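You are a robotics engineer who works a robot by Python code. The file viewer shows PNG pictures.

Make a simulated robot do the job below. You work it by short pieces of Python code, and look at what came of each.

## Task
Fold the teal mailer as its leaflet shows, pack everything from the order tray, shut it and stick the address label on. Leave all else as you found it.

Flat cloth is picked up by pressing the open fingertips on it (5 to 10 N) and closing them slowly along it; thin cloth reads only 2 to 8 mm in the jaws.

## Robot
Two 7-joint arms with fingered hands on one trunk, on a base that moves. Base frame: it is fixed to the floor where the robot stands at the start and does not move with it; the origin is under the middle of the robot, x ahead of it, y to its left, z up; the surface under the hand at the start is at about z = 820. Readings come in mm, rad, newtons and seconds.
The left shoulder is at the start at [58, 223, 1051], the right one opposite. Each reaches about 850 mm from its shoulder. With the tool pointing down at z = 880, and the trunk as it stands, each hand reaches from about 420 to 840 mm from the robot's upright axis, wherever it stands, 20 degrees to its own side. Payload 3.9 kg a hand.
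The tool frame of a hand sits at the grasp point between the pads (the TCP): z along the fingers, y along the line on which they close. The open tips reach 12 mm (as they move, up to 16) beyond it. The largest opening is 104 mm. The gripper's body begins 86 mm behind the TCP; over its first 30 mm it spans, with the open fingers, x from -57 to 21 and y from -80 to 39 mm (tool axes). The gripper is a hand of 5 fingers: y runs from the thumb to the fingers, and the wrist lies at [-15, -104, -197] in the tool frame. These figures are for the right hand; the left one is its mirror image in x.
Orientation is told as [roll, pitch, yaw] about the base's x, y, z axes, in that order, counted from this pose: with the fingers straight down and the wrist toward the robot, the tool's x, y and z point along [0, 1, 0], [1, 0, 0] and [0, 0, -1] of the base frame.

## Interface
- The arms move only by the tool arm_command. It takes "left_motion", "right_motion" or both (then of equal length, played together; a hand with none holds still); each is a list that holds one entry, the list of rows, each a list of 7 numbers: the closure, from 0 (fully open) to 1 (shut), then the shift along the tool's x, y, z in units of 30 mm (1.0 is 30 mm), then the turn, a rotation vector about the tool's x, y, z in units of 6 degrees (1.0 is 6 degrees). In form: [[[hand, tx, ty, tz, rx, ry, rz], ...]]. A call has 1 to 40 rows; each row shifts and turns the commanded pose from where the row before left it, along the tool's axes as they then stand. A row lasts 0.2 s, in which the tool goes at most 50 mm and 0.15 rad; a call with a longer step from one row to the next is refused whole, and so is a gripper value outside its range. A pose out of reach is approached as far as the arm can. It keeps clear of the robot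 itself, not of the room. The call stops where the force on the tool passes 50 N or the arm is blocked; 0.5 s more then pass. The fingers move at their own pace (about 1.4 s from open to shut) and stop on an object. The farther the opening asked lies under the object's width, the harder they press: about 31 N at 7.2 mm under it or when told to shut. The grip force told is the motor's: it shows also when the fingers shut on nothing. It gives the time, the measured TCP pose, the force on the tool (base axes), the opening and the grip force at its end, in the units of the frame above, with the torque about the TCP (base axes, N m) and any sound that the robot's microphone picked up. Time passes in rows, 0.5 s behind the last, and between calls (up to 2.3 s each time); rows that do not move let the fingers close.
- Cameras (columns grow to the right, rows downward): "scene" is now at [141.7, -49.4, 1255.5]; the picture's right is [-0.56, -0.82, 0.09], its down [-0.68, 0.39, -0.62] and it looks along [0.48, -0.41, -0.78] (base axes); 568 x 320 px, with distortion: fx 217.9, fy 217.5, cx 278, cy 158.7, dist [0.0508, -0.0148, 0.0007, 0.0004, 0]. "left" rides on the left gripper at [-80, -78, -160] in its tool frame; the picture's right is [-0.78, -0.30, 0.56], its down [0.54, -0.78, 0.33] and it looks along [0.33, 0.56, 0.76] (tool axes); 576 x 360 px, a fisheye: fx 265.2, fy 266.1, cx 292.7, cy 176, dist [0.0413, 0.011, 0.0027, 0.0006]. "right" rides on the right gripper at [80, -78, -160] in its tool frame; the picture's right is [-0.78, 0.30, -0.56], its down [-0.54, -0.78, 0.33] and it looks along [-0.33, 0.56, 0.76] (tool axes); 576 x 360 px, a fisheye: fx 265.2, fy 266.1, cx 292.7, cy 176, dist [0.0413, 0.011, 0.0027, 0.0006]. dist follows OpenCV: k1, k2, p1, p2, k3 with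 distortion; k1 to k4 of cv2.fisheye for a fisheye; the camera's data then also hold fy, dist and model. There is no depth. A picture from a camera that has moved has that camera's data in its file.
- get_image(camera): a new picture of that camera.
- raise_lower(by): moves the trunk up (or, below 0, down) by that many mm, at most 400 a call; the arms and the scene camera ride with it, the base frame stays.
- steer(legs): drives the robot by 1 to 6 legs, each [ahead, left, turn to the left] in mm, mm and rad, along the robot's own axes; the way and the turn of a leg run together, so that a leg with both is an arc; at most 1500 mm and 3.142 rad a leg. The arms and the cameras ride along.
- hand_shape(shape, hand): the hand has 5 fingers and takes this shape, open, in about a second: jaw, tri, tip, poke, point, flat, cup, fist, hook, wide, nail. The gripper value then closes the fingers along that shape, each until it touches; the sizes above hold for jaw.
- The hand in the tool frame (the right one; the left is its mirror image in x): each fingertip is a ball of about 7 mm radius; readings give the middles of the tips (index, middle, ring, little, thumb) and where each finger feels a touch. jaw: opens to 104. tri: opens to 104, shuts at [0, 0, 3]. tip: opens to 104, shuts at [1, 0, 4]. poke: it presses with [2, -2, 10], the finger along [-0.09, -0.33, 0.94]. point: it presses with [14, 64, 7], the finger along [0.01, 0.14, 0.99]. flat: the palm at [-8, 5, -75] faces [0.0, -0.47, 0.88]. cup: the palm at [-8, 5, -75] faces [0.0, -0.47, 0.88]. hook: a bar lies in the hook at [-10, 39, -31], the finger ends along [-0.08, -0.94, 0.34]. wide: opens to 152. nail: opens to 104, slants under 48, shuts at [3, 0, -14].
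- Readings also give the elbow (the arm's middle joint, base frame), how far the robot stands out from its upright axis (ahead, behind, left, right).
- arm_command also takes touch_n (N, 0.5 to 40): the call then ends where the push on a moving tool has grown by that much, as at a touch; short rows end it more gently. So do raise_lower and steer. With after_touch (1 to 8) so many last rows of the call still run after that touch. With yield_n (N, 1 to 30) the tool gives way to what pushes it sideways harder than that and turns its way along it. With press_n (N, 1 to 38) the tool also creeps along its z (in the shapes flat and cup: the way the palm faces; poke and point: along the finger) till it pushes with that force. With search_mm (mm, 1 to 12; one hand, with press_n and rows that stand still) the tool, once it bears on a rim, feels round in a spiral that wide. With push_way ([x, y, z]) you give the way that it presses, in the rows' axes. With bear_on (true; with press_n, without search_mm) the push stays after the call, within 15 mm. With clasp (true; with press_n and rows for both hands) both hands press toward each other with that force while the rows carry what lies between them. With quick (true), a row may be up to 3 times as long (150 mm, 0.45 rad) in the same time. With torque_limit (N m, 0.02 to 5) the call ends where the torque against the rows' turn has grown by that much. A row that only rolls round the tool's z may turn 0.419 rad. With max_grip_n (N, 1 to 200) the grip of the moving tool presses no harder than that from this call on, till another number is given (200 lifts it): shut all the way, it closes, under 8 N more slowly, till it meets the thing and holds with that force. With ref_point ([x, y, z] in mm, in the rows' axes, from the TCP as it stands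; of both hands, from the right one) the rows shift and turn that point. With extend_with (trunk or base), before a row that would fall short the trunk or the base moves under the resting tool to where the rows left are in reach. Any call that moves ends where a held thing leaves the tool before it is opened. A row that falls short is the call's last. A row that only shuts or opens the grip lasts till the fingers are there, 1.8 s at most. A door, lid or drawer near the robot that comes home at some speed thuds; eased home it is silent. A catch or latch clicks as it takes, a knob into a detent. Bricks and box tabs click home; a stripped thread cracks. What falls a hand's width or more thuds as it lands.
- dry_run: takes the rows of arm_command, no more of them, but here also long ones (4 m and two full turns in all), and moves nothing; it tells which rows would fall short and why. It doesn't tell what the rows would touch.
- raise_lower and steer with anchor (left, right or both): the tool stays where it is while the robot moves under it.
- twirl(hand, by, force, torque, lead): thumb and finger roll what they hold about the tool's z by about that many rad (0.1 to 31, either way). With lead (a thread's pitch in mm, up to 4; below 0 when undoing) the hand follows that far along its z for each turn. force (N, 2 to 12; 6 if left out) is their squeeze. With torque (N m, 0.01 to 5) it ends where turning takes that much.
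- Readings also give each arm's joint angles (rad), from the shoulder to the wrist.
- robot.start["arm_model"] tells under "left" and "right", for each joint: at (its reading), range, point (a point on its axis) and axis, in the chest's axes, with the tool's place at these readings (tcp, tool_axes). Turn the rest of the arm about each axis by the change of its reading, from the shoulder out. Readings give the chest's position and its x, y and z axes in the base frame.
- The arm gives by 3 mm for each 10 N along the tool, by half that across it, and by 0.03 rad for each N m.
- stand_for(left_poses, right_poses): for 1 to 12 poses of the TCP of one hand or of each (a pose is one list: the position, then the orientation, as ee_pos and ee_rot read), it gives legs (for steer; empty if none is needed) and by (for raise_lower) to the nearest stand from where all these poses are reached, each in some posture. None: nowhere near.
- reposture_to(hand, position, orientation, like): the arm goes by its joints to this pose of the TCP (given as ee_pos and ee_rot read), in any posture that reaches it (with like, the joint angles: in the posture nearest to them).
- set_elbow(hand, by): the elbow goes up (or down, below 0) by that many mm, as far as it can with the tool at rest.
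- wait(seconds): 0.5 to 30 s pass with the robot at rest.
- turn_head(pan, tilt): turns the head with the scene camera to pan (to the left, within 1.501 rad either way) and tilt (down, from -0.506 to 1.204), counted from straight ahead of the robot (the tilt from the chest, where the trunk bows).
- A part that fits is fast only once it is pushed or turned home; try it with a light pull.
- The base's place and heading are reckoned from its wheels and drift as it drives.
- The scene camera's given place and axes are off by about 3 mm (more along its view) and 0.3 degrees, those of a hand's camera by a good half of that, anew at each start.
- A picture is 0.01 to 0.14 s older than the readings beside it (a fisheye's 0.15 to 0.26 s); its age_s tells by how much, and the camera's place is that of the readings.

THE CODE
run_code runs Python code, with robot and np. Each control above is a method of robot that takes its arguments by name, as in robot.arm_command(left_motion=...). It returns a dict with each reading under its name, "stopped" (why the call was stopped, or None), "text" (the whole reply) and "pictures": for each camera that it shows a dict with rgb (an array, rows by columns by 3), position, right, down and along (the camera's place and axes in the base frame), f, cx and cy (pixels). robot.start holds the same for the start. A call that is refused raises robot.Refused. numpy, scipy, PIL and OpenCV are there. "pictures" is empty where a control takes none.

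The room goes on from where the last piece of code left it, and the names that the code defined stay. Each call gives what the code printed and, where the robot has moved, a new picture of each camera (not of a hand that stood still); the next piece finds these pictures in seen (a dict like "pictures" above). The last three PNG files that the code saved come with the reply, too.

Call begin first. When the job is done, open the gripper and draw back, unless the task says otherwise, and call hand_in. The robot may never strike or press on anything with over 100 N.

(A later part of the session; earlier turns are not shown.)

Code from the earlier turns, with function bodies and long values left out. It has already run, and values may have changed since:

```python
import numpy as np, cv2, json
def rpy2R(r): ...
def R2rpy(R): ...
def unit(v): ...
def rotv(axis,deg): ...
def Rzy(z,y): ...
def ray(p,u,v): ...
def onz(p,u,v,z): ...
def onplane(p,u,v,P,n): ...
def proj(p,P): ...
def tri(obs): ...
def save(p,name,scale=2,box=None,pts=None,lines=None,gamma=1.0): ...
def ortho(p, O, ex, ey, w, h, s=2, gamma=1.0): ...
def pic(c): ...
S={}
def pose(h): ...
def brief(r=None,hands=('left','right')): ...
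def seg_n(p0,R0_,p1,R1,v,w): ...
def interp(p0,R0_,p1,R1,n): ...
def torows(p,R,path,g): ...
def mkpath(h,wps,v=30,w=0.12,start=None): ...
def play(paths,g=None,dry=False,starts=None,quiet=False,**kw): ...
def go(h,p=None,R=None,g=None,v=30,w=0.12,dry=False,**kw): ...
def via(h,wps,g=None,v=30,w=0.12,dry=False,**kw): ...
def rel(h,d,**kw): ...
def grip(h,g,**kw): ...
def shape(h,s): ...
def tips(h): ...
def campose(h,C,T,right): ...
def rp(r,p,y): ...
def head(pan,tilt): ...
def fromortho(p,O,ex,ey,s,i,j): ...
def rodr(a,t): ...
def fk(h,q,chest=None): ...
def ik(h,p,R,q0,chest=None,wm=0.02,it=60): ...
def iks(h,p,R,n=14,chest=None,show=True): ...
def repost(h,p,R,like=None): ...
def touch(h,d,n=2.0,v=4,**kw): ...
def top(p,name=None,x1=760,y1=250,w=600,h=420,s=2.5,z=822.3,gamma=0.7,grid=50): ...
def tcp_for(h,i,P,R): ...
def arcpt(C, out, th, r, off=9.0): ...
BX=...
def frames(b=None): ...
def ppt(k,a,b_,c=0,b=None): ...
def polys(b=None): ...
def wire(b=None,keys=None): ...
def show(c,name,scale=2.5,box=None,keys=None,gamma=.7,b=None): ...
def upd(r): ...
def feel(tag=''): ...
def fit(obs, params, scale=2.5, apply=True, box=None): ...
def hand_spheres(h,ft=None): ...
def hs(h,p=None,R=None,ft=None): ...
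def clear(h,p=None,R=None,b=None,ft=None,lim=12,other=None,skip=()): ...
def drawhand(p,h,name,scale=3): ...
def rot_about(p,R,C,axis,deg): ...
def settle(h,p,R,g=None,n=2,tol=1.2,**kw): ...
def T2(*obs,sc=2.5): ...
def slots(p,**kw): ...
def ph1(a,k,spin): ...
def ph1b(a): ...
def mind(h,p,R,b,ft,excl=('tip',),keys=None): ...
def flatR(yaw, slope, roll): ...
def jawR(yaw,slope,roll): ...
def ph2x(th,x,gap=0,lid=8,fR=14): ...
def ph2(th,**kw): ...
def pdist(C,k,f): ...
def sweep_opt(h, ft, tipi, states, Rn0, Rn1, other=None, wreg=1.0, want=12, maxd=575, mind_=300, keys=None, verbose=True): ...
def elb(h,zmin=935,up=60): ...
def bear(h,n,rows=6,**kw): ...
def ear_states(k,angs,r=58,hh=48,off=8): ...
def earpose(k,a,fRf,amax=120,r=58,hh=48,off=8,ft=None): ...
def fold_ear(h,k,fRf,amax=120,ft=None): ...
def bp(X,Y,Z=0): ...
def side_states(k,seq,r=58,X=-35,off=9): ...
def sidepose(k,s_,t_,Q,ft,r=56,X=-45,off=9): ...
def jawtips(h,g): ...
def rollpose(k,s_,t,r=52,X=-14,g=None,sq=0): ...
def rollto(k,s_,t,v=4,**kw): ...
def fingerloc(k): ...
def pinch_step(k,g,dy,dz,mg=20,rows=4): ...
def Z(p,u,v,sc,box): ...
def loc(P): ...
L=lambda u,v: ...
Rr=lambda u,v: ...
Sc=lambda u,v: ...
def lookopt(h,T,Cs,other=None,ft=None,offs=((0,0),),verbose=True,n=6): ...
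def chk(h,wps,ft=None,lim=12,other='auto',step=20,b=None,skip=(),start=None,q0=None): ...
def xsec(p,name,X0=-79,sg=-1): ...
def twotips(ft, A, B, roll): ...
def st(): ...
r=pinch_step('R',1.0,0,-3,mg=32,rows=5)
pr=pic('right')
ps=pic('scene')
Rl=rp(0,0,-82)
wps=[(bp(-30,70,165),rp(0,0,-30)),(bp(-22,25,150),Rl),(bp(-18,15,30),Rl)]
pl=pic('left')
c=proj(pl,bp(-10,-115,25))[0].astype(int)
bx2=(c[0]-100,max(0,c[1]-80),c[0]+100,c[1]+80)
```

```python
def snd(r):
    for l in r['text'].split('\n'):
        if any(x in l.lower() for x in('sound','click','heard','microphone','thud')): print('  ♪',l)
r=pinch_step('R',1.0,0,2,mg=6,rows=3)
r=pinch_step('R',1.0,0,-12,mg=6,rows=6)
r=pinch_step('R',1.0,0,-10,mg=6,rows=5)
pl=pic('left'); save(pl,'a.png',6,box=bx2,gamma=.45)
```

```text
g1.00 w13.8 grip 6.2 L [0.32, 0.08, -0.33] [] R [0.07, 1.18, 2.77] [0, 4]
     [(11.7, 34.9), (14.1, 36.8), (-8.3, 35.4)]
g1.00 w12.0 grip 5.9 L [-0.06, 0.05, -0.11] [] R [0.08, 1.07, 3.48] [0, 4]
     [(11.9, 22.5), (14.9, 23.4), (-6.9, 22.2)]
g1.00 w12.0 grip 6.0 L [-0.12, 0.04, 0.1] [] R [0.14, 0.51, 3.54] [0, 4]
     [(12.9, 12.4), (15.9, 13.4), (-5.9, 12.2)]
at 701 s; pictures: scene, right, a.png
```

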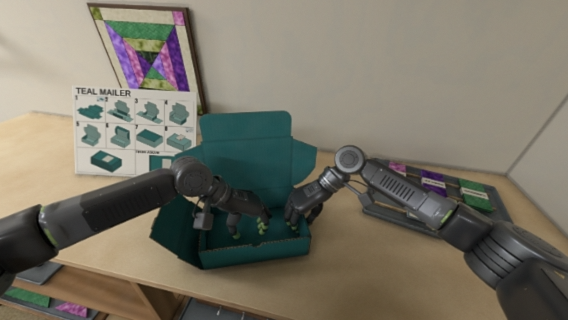

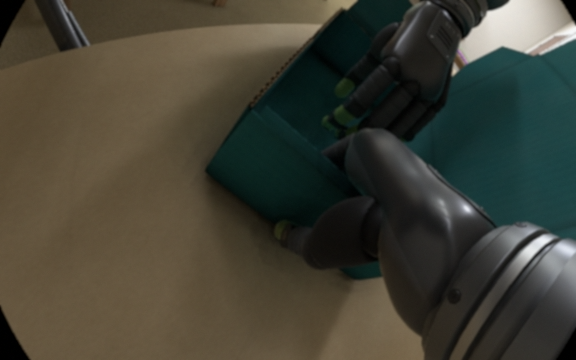

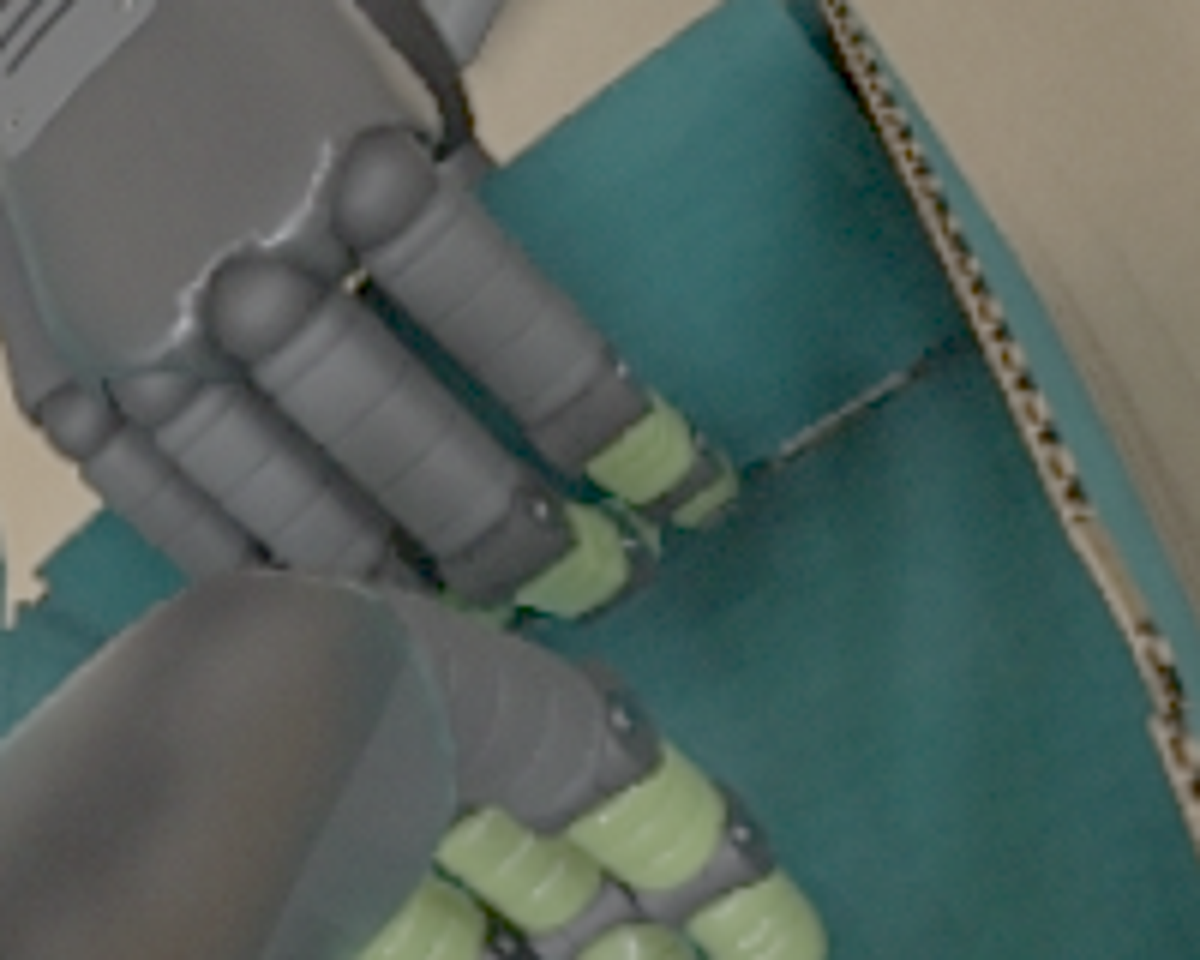

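```python
_upd0=upd
SOUNDS=[]
def upd(r):
    for l in r['text'].split('\n'):
        if any(x in l.lower() for x in('sound','click','heard','microphone','thud','crack')): print('  ♪',l); SOUNDS.append((r.get('clock'),l))
    return _upd0(r)
r=pinch_step('R',1.0,0,2,mg=32,rows=5)
pl=pic('left'); save(pl,'a.png',6,box=bx2,gamma=.45)
r=pinch_step('R',0.8,0,0,mg=32,rows=4)
pl=pic('left'); save(pl,'b.png',6,box=bx2,gamma=.45)
```

```text
g1.00 w10.2 grip 30.4 L [0.06, -0.18, 0.21] [] R [0.07, 0.06, -0.15] [0, 1, 2, 4]
     [(13.0, 12.2), (13.6, 14.3), (-5.2, 14.2)]
g0.80 w18.7 grip 0.0 L [0.07, -0.05, -0.09] [] R [-0.68, -0.93, 0.49] [0, 4]
     [(12.8, 11.9), (13.6, 14.5), (-10.6, 13.3)]
at 706 s; pictures: scene, right, a.png, b.png
```

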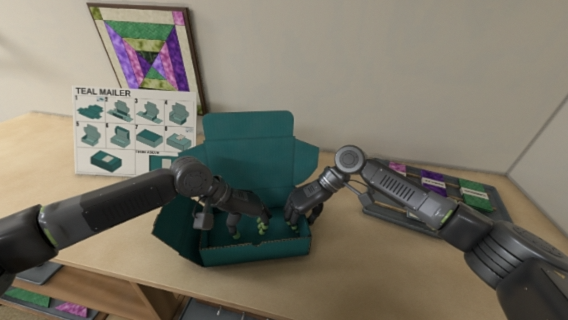

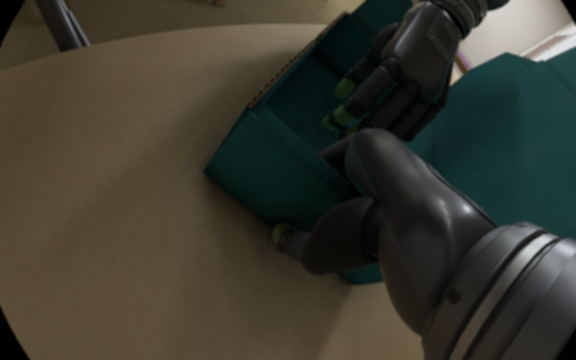

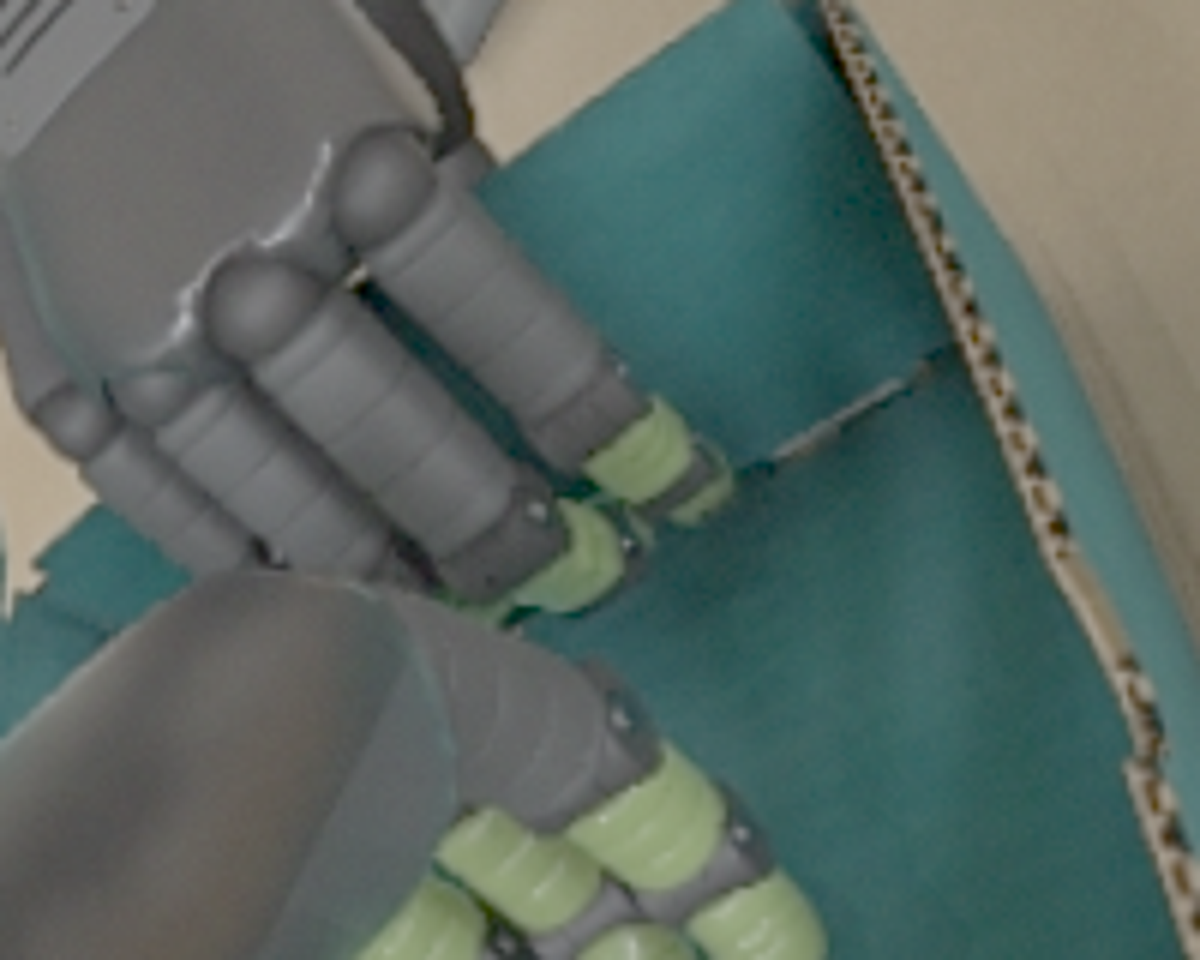

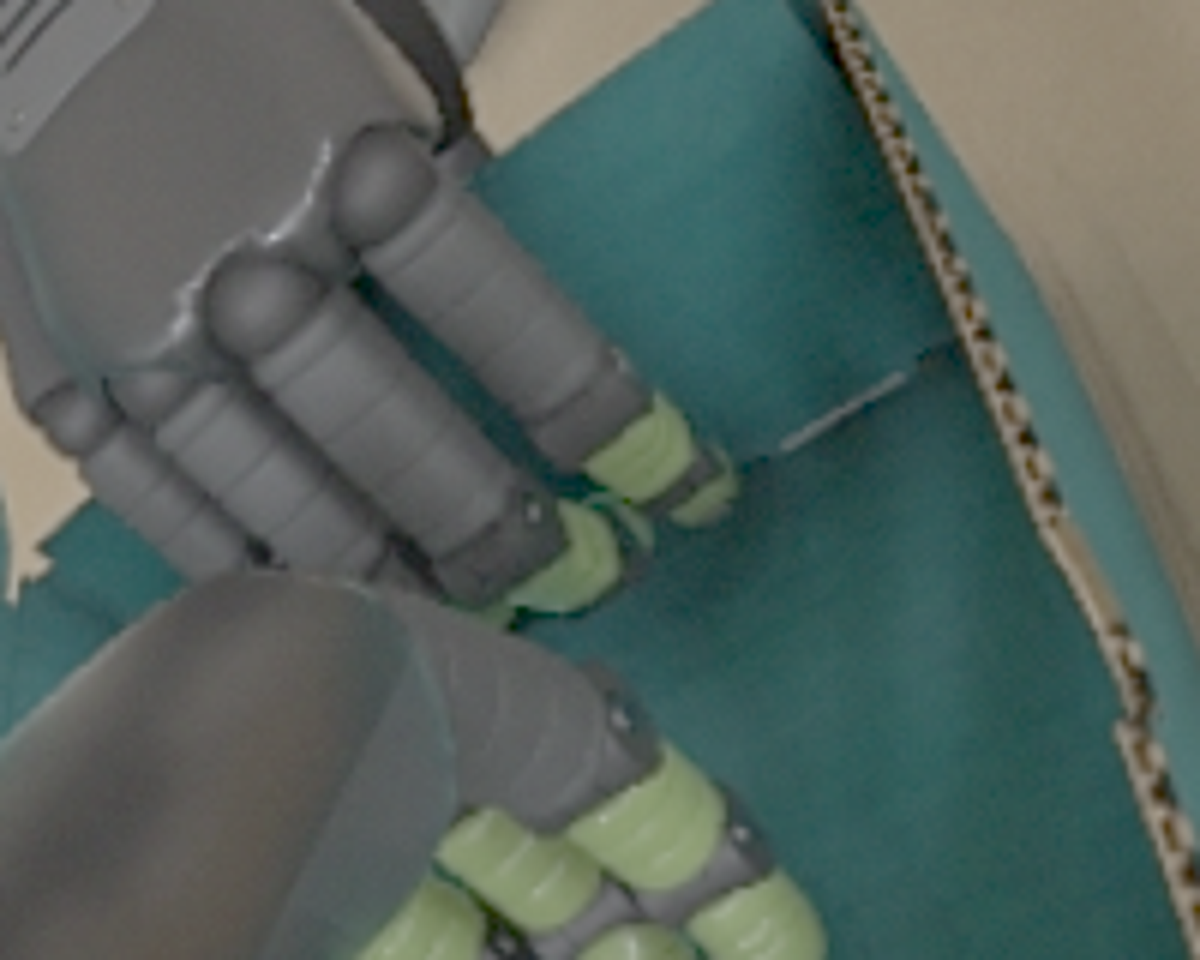

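```python
r=pinch_step('R',1.0,0,0,mg=6,rows=3)
r=touch('left',[0,0,-25],n=4,v=4,quiet=True); bear('left',14,rows=4)
print([loc(t) for t in tips('right')])
rel('right',[26,0,1],v=4,quiet=True); feel(); print([loc(t) for t in tips('right')],S['right_width'])
r=pinch_step('R',1.0,0,0,mg=11,rows=3)
pl=show('left','a.png',2.5); pr=show('right','b.png',2.5)
```

```text
g1.00 w11.4 grip 6.4 L [-0.1, -0.05, 0.48] [] R [0.22, 0.45, 0.34] [0, 1, 2, 4]
     [(10.7, 12.0), (11.0, 12.5), (-10.7, 11.9)]
  | left_mean force: [-0.6, 0.49, 10.71]
  | left_still pressing with: 14
  | left_touch: [[-10.2, 32.2, 11.7], [6.5, 29.7, 12.1], -, -, [-3.5, -36.1, 12.2]]
  | right_mean force: [0.81, -0.11, 0.17]
  | right_touch: [[6.7, 8.7, 4.5], [-9.4, 6.6, 3.6], [-26.7, 4.9, -0.8], -, [-0.9, -2.0, 3.4]]
  | left joints allow a turn about the tool's z of: [2.443, -3.316]
left [545.9, -27.5, 833.9] rpy [0.1, -0.1, -82.1] F [-1.7, 2.4, 15.0] w 49.2 g 0.0
[array([ -18.9, -115.6,   12. ]), array([  -1.7, -115.3,   12.5]), array([  15.5, -116.5,   16.6]), array([  30.4, -115.6,   27.8]), array([ -10.1, -136. ,   13.3])]
 L [3.79, -0.81, 13.32] [0, 4] R [-4.59, 1.47, -0.3] [0, 1, 2, 3, 4]
[array([   5.7, -116.4,   11.9]), array([  23.5, -116. ,   11.6]), array([  39.5, -115.8,   16.3]), array([  54.4, -113.9,   27.9]), array([  12.9, -137.3,   11.6])] 8.0
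g1.00 w8.2 grip 10.9 L [3.0, -1.22, 13.81] [0, 1, 4] R [-3.38, 1.73, -0.96] [0, 1, 2, 3, 4]
     [(9.6, 11.7), (10.2, 12.6), (-10.5, 12.9)]
at 715 s; pictures: scene, right, left, a.png, b.png
```

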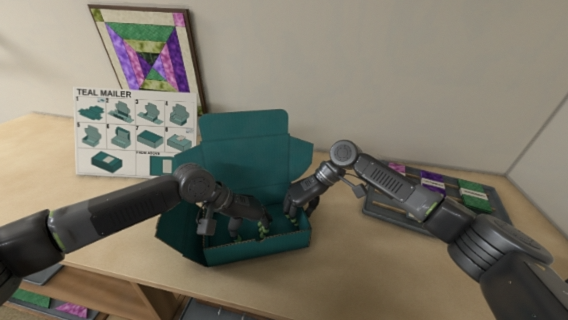

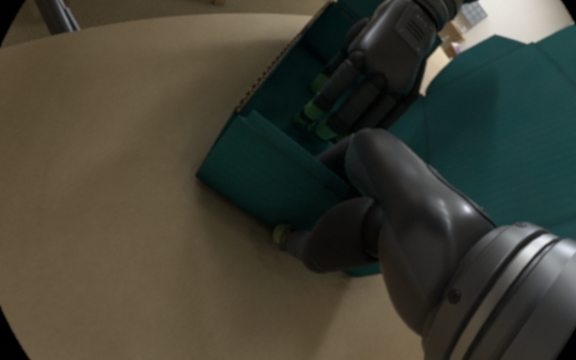

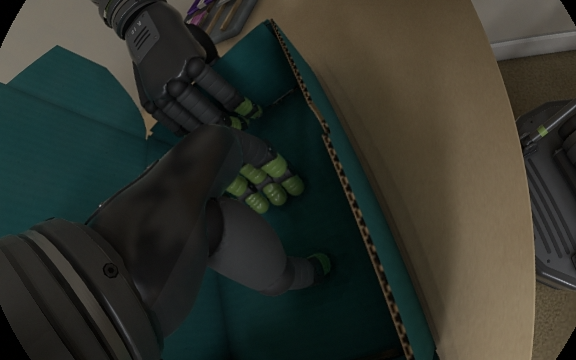

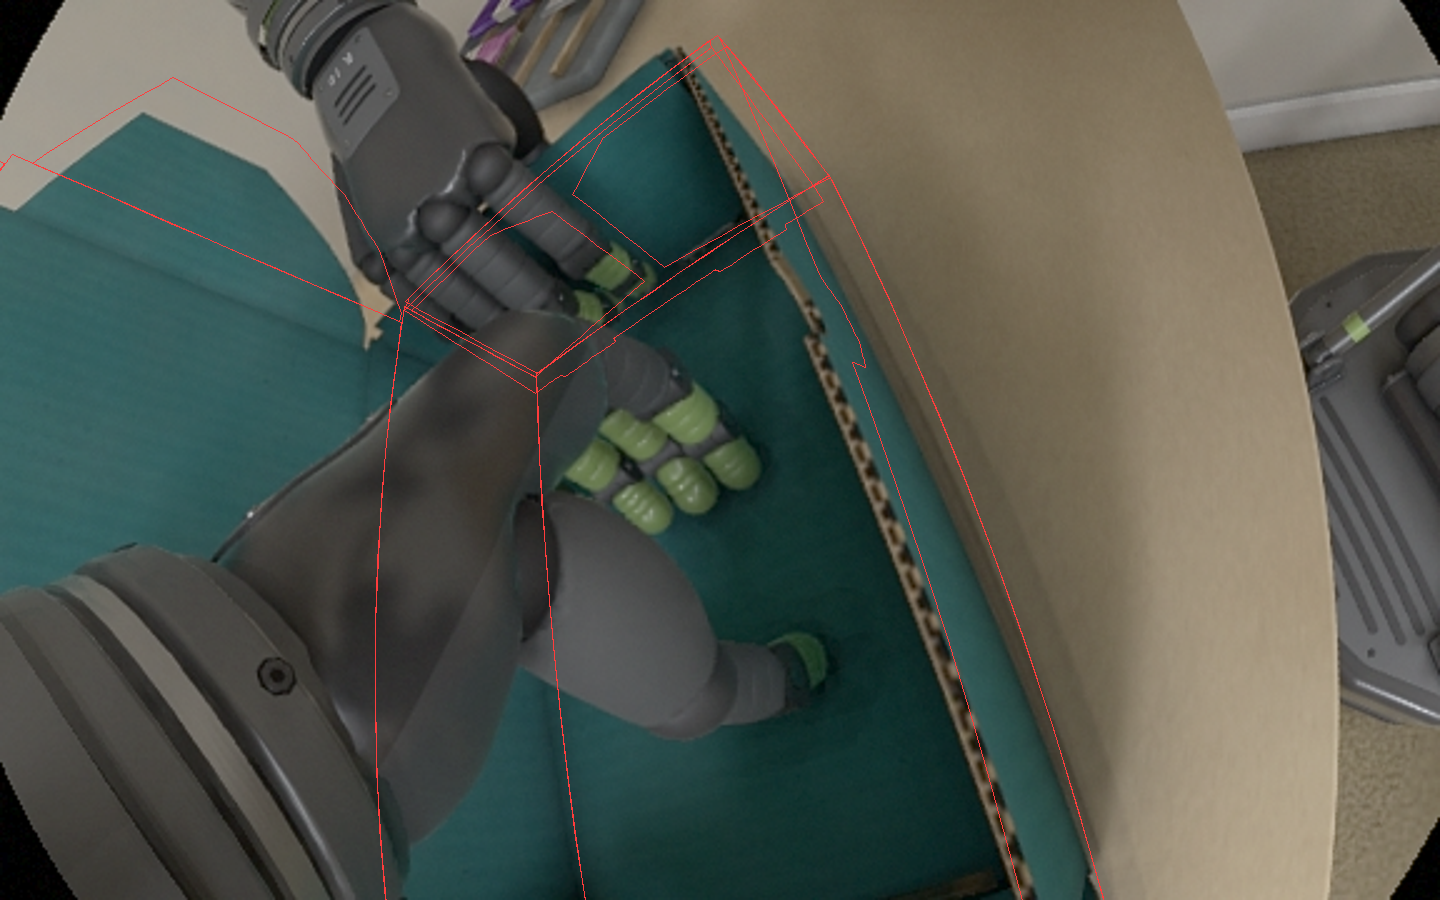

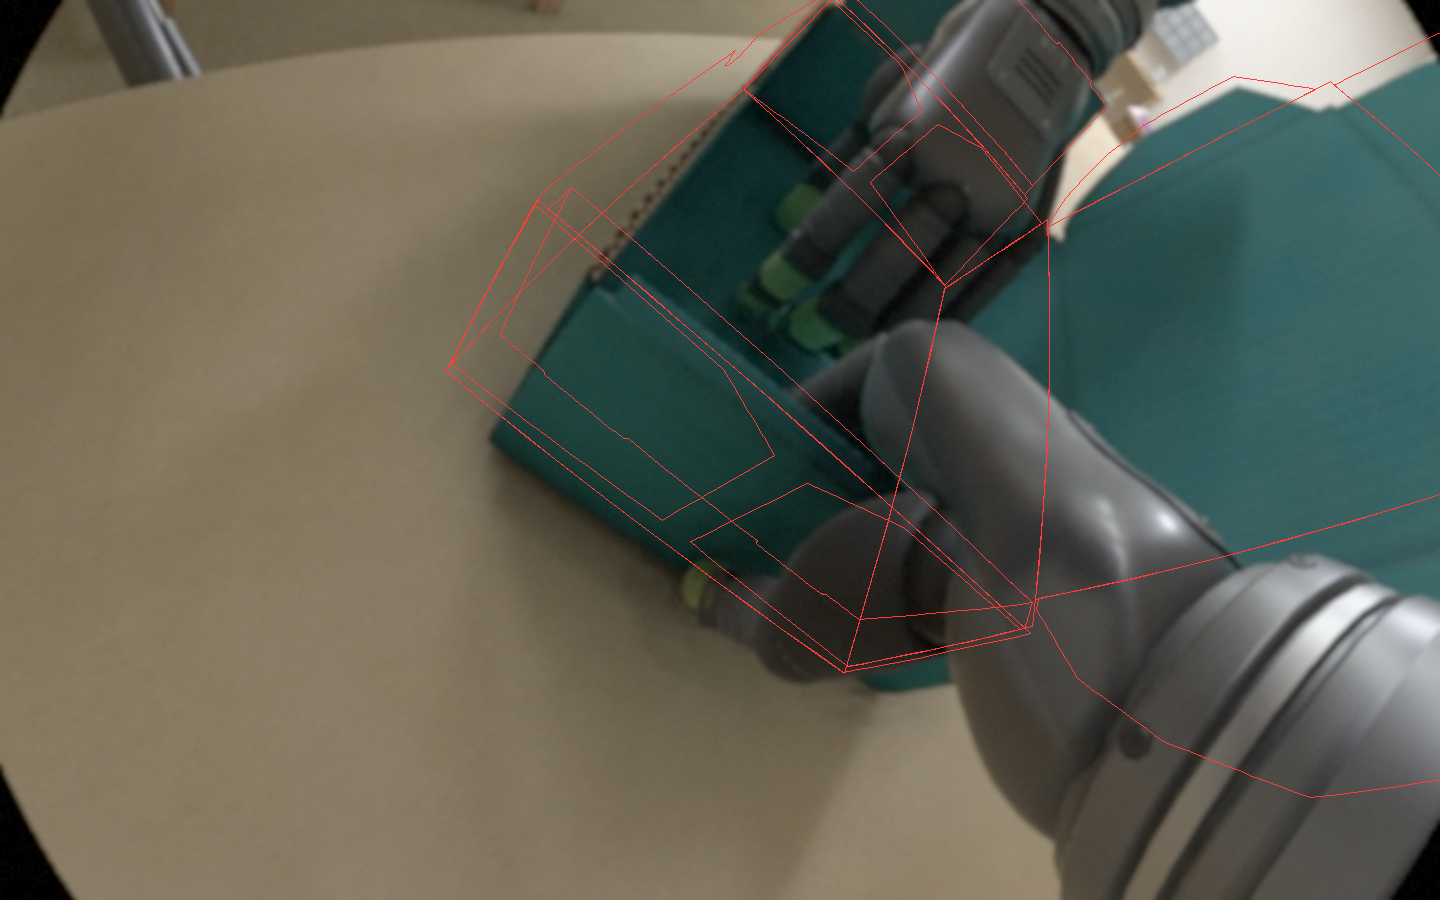

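```python
fit([(pr,'floor',(-82.5,-126),[(492,437)]),(pr,'floor',(82.5,-126),[(878,693)]),(pr,'SR',(76,-82),[(592,285)]),(pl,'F',(76,-123.5),[(680,48)]),(pl,'F',((76,20),(76,123)),[(830,395),(900,550),(1020,890)]),(pl,'floor',((82.5,-100),(82.5,100)),[(547,760),(567,890)]),(pl,'lid',(162,-114.5),[(2,207)])],['x','y','yaw','F','lid'])
pl=show(pl,'a.png',2.5); pr=show(pr,'b.png',2.5); print([loc(t) for t in tips('right')])
```

```text
{'x': 577.0, 'y': -43.6, 'yaw': 3.8, 'F': 84.9, 'lid': -7.6} res px [-3.0, -0.9, 1.7, 0.9, 1.2, 0.8, 0.9, 1.7, 2.0, -1.0, -0.6, 0.1, 0.9, -1.3, -0.1]
[array([ -14. , -112.1,   11.7]), array([   2.5, -112.5,   12.6]), array([  18.3, -113.4,   15.2]), array([  34.8, -112.6,   27.6]), array([  -7.6, -132.7,   12.9])]
at 715 s; pictures: a.png, b.png
```

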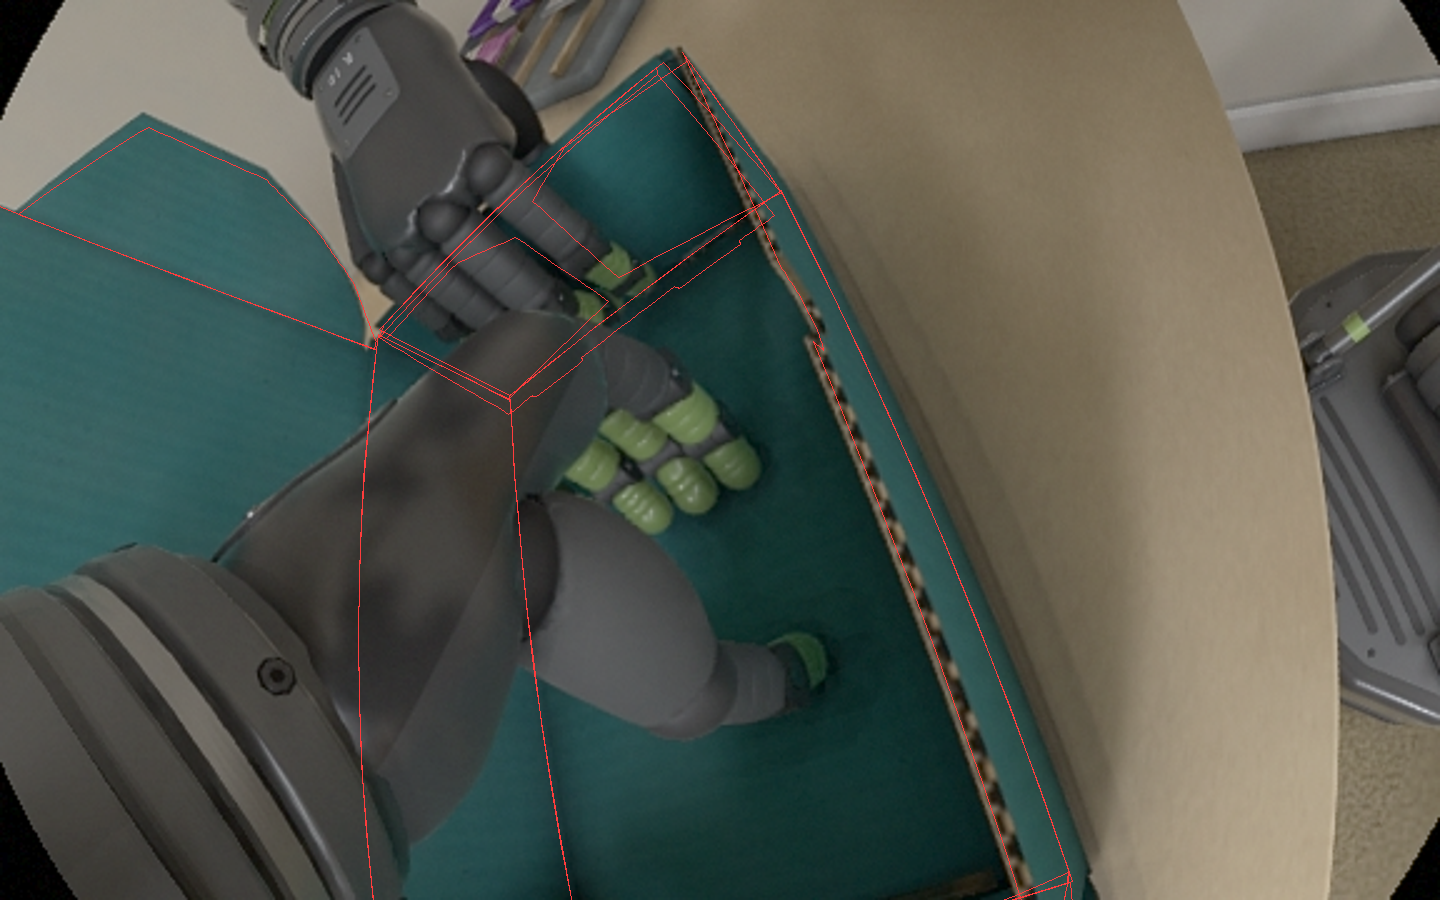

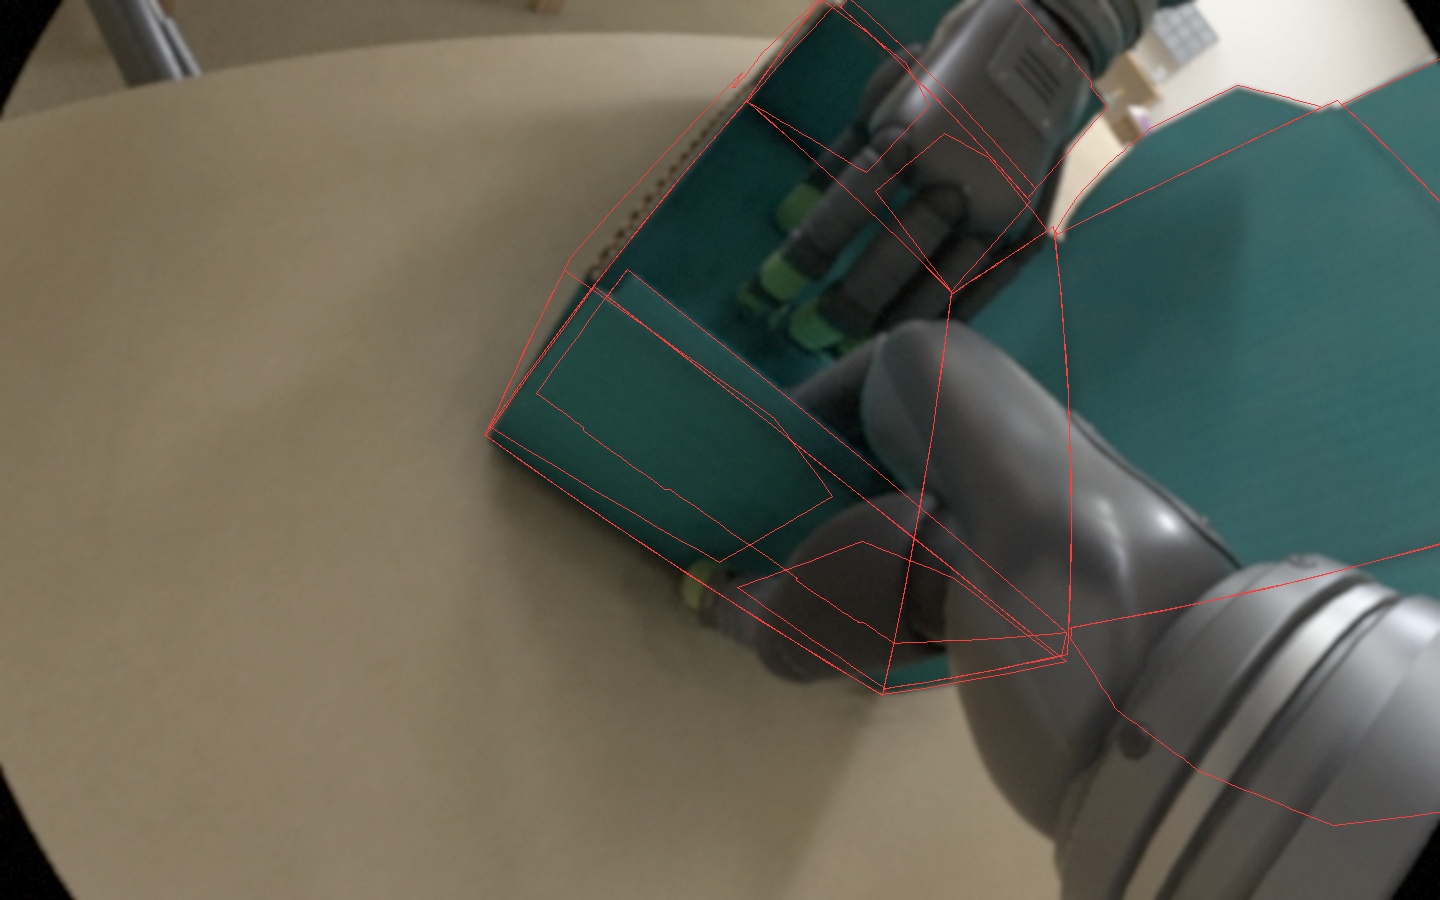

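```python
BX.update(F=89.5,tR=65,iR=115)
ftc=jawtips('left',1.0); ftc[4]=[-0.3,-8,3]
oth=hs('right'); Tt=bp(-66,-120,79+8); res=[]
for yaw in (-50,-35,-20,-5,10):
  for pit in (-15,-25,-35):
    for roll in (-15,0,15):
      Q=rp(roll,pit,yaw); p=Tt-Q@ftc[4]; C,r_,n=hs('left',p,Q,ftc)
      d=(np.linalg.norm(C[:,None]-oth[0][None],axis=2)-r_[:,None]-oth[1][None]).min()
      q,e,mg,pts=ik('left',p,Q,S['left_joint angles'],it=50)
      low=((p+ftc@Q.T)[:3,2].min()-Tt[2])
      res.append((d,yaw,pit,roll,e,mg,low,pts[3].round().tolist()))
for x in sorted(res,reverse=True):
    if x[4]<3 and x[5]>.15: print(np.round(x[:7],2).tolist(),x[7])
```

```text
[16.6, 10.0, -35.0, -15.0, 0.0, 0.28, 4.85] [330.0, 142.0, 886.0]
[16.26, -5.0, -35.0, 0.0, 0.0, 0.25, 7.25] [363.0, 152.0, 927.0]
[14.5, -20.0, -35.0, 15.0, 0.0, 0.27, 6.18] [376.0, 154.0, 948.0]
[13.92, -5.0, -35.0, -15.0, 0.0, 0.45, 4.85] [347.0, 197.0, 898.0]
[13.4, -35.0, -35.0, 15.0, 0.0, 0.48, 6.18] [378.0, 205.0, 945.0]
[12.71, -20.0, -35.0, 0.0, 0.0, 0.47, 7.25] [371.0, 203.0, 933.0]
[11.77, 10.0, -25.0, -15.0, 0.0, 0.18, 2.29] [382.0, 158.0, 959.0]
[10.17, -5.0, -25.0, -15.0, 0.0, 0.45, 2.29] [387.0, 205.0, 964.0]
[9.86, -5.0, -25.0, 0.0, 0.0, 0.24, 4.95] [404.0, 159.0, 1019.0]
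[9.07, -50.0, -35.0, 15.0, 0.0, 0.53, 6.18] [373.0, 250.0, 943.0]
[8.63, -35.0, -25.0, 15.0, 0.0, 0.46, 3.98] [407.0, 198.0, 1019.0]
[8.1, -20.0, -25.0, 15.0, 0.0, 0.28, 3.98] [408.0, 152.0, 1038.0]
[8.02, -35.0, -35.0, 0.0, 0.0, 0.54, 7.25] [369.0, 248.0, 936.0]
[7.28, -20.0, -35.0, -15.0, 0.0, 0.53, 4.85] [351.0, 245.0, 908.0]
[6.39, 10.0, -15.0, -15.0, 0.0, 0.27, -0.36] [410.0, 172.0, 1036.0]
[6.08, -20.0, -25.0, 0.0, 0.0, 0.47, 4.95] [404.0, 203.0, 1007.0]
[4.3, -20.0, -25.0, -15.0, 0.0, 0.58, 2.29] [386.0, 247.0, 968.0]
[4.12, -50.0, -25.0, 15.0, 0.0, 0.58, 3.98] [401.0, 239.0, 1007.0]
[4.06, -5.0, -15.0, -15.0, 0.0, 0.49, -0.36] [409.0, 210.0, 1027.0]
[4.04, -35.0, -25.0, 0.0, 0.0, 0.59, 4.95] [399.0, 242.0, 1001.0]
[3.91, -5.0, -15.0, 0.0, 0.0, 0.34, 2.5] [415.0, 161.0, 1084.0]
[3.59, 10.0, -15.0, 0.0, 0.0, 0.21, 2.5] [408.0, 122.0, 1103.0]
[3.48, -35.0, -35.0, -15.0, 0.0, 0.56, 4.85] [352.0, 280.0, 922.0]
[3.43, -50.0, -35.0, 0.0, 0.0, 0.57, 7.25] [366.0, 282.0, 944.0]
[3.16, -5.0, -15.0, 15.0, 0.0, 0.17, 1.65] [404.0, 106.0, 1117.0]
[1.83, -20.0, -15.0, 15.0, 0.0, 0.3, 1.65] [413.0, 146.0, 1098.0]
[1.29, -35.0, -15.0, 15.0, 0.0, 0.42, 1.65] [416.0, 185.0, 1077.0]
[0.22, -20.0, -15.0, 0.0, 0.0, 0.46, 2.5] [416.0, 198.0, 1065.0]
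[-0.05, -50.0, -15.0, 15.0, 0.0, 0.53, 1.65] [414.0, 221.0, 1062.0]
[-0.08, -35.0, -25.0, -15.0, 0.0, 0.62, 2.29] [385.0, 278.0, 981.0]
[-1.31, -50.0, -25.0, 0.0, 0.0, 0.63, 4.95] [394.0, 273.0, 1005.0]
[-1.7, -20.0, -15.0, -15.0, 0.0, 0.6, -0.36] [405.0, 244.0, 1024.0]
[-3.04, -35.0, -15.0, 0.0, 0.0, 0.56, 2.5] [413.0, 230.0, 1055.0]
[-4.13, -50.0, -35.0, -15.0, 0.0, 0.67, 4.85] [363.0, 304.0, 954.0]
[-5.77, -35.0, -15.0, -15.0, 0.0, 0.67, -0.36] [403.0, 267.0, 1033.0]
[-7.58, -50.0, -15.0, 0.0, 0.0, 0.63, 2.5] [410.0, 254.0, 1053.0]
[-8.45, -50.0, -25.0, -15.0, 0.0, 0.72, 2.29] [389.0, 296.0, 1009.0]
[-13.15, -50.0, -15.0, -15.0, 0.0, 0.7, -0.36] [403.0, 277.0, 1044.0]
at 715 s; pictures: none, as the robot has not moved
```

```python
Q=rp(5,-35,-20); pT=Tt-Q@ftc[4]
p0,R0l=pose('left')
wps=[(p0+[0,5,60],R0l),(p0+[-20,15,130],R0l),(pT+[-25,50,55],Q),(pT+[-8,0,25],Q),(pT+[0,0,8],Q)]
chk('left',wps,ft=ftc)
```

```text
19 [ 511. -157.  948.] ik 0 other:tip1-palm 35
   20 [ 516. -169.  941.] ik 0 other:f1-palm 25
   21 [ 524. -169.  924.] ik 0 F:thumb 10 | SR:tip4 11,thumb 12 | tR:thumb 6,tip4 7 | iR:thumb 6,tip4 7 | other:f1-palm 13
n 22 ik worst 0.0 margin 0.28 elbow zmin 1000 end elbow [ 401.  191. 1000.]
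at 715 s; pictures: none, as the robot has not moved
```

```python
via('left',wps[:2],v=20,quiet=True); grip('left',1.0,max_grip_n=31,quiet=True)
via('left',wps[2:4],v=20,w=.1,quiet=True); settle('left',*wps[3]); print(S['left_fingertips'])
ftc=np.array(S['left_fingertips']); pT=Tt-Q@ftc[4]
go('left',pT+[0,0,8],Q,v=6,quiet=True); feel(); print([loc(t) for t in tips('left')],S['left_elbow'])
pl=pic('left'); pr=pic('right'); t=tips('left')[4]
save(pl,'a.png',5,box=(200,110,440,340),gamma=.5,pts=[t-[0,0,k] for k in (0,8,16)])
save(pr,'b.png',5,box=(160,10,400,240),gamma=.5,pts=[t-[0,0,k] for k in (0,8,16)])
```

```text
[[-5.9, -2.7, 2.0], [12.3, 2.2, 3.1], [27.9, 3.2, 1.3], [41.5, 5.6, -12.3], [2.4, 11.6, -3.6]]
 L [-0.26, 0.36, -0.28] [] R [0.16, -0.05, -0.2] [0, 1, 2, 3, 4]
[array([ -75. , -123.7,   83.3]), array([ -64.2, -108.6,   86.6]), array([-58.9, -94.1,  89.8]), array([-59.8, -80.2, 103.2]), array([ -64.5, -119.9,   96.7])] [405.1, 191.9, 1014.6]
at 729 s; pictures: scene, left, a.png, b.png
```

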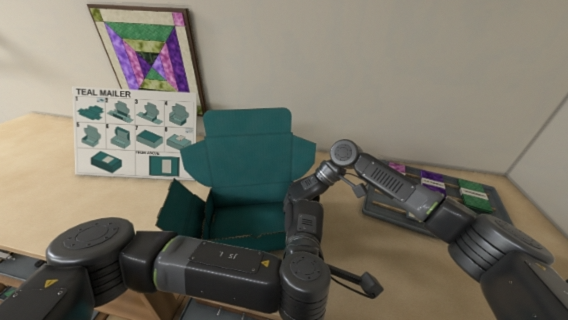

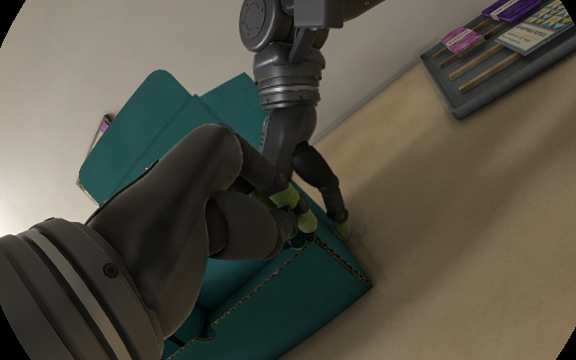

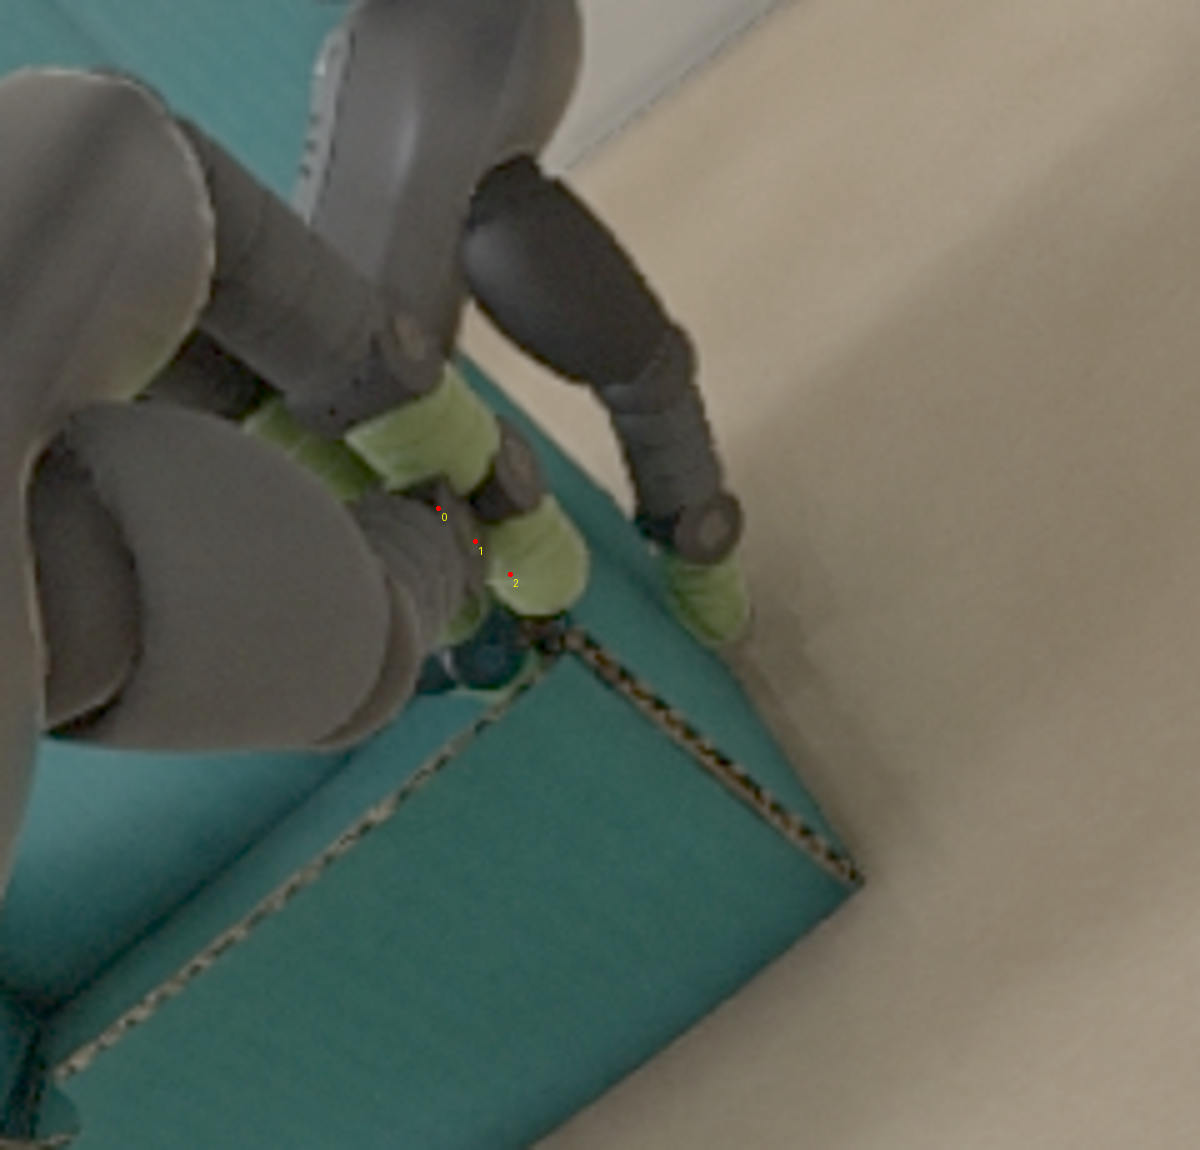

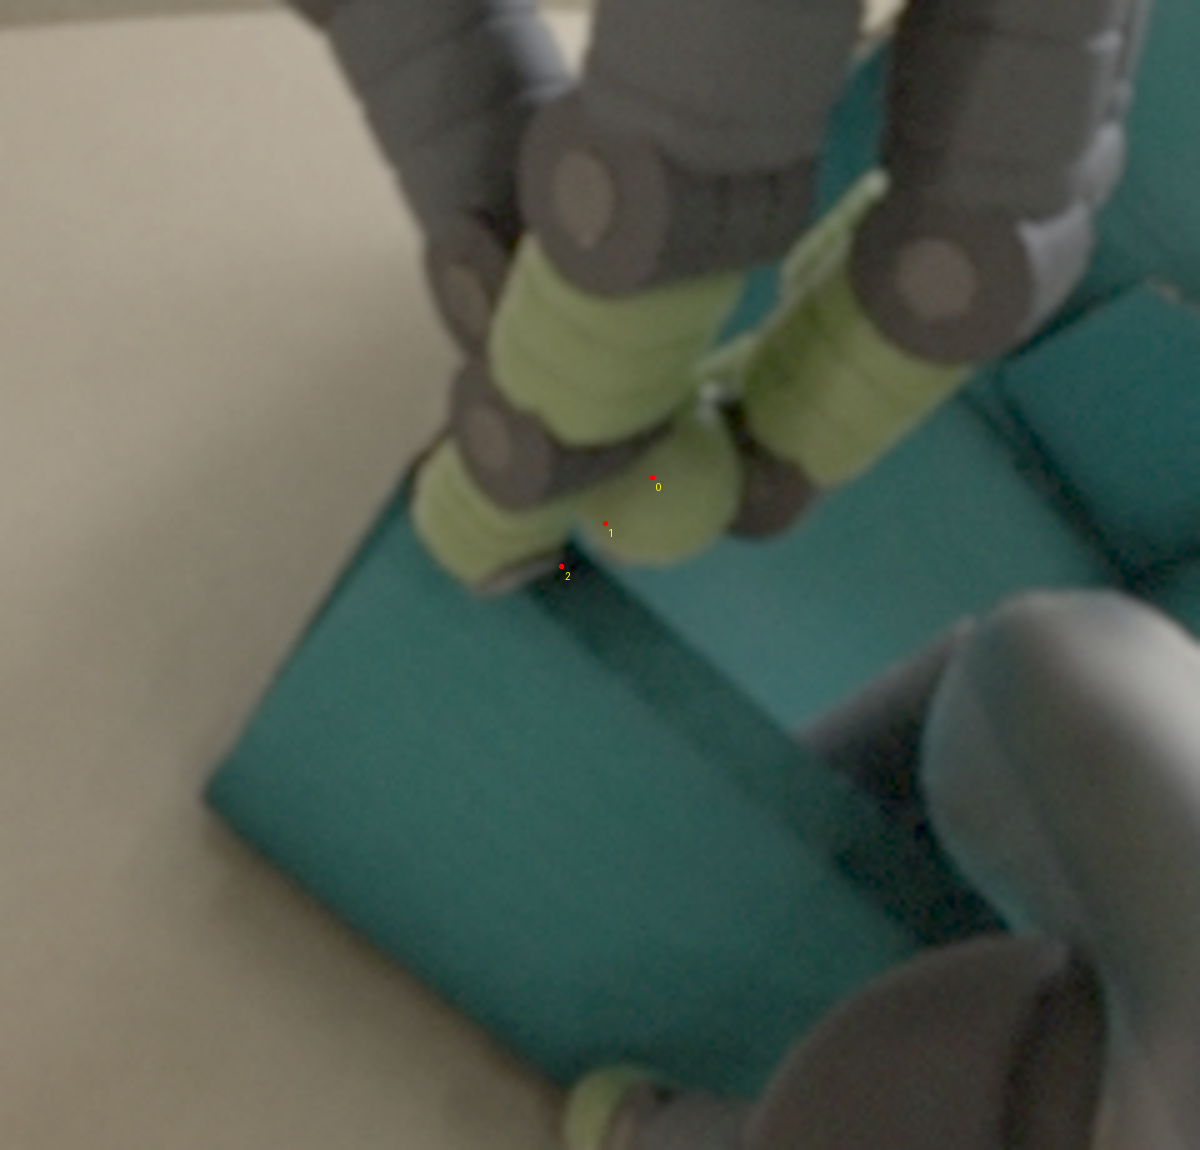

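```python
t=tips('left')[0]; d=bp(-66,-119,86)-t; print(d)
rel('left',d,v=4,quiet=True); print(clear('left',other=hs('right'),lim=6))
r=touch('left',[0,0,-14],n=4,v=2,quiet=True); print(r['stopped'])
def st2(tag=''):
    feel(tag); print('   idx',loc(tips('left')[0]),'wR',S['right_width'],'touchL',S['left_touch'])
st2()
for i in range(3):
    r=rel('left',[0,0,-3],v=1.5,quiet=True); st2(str(i))
pl=pic('left'); pr=pic('right')
save(pl,'a.png',8,box=(260,170,400,310),gamma=.5)
save(pr,'b.png',5,box=(160,10,400,240),gamma=.5)
```

```text
[8.70030453 5.29563889 2.72023983]
eFR:tip0 5 | SR:tip0 3 | tR:tip0 -3 | iR:tip0 -3 | other:f2-knuckle 19
stopped in row 4 (left hand): the force on the tool changed by as much as was asked; the commanded pose now lies on the row's line, as far along as the tool got
 L [-0.33, -0.83, 0.7] [] R [0.73, 0.47, 0.18] [0, 1, 2, 4]
   idx [ -66.  -122.    83.1] wR 8.2 touchL None
0 L [-0.42, -0.91, 4.49] [] R [1.4, 0.52, -0.06] [0, 1, 2, 4]
   idx [ -63.3 -123.5   81.8] wR 8.2 touchL None
1 L [-0.56, -2.96, 7.84] [] R [0.94, 0.23, 0.01] [0, 1, 2, 4]
   idx [ -64.6 -123.    79.8] wR 7.1 touchL None
2 L [-0.88, -4.41, 9.66] [] R [1.34, 0.57, -0.49] [0, 1, 2, 4]
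   idx [ -63.2 -122.9   78.4] wR 7.1 touchL None
at 740 s; pictures: scene, left, a.png, b.png
```

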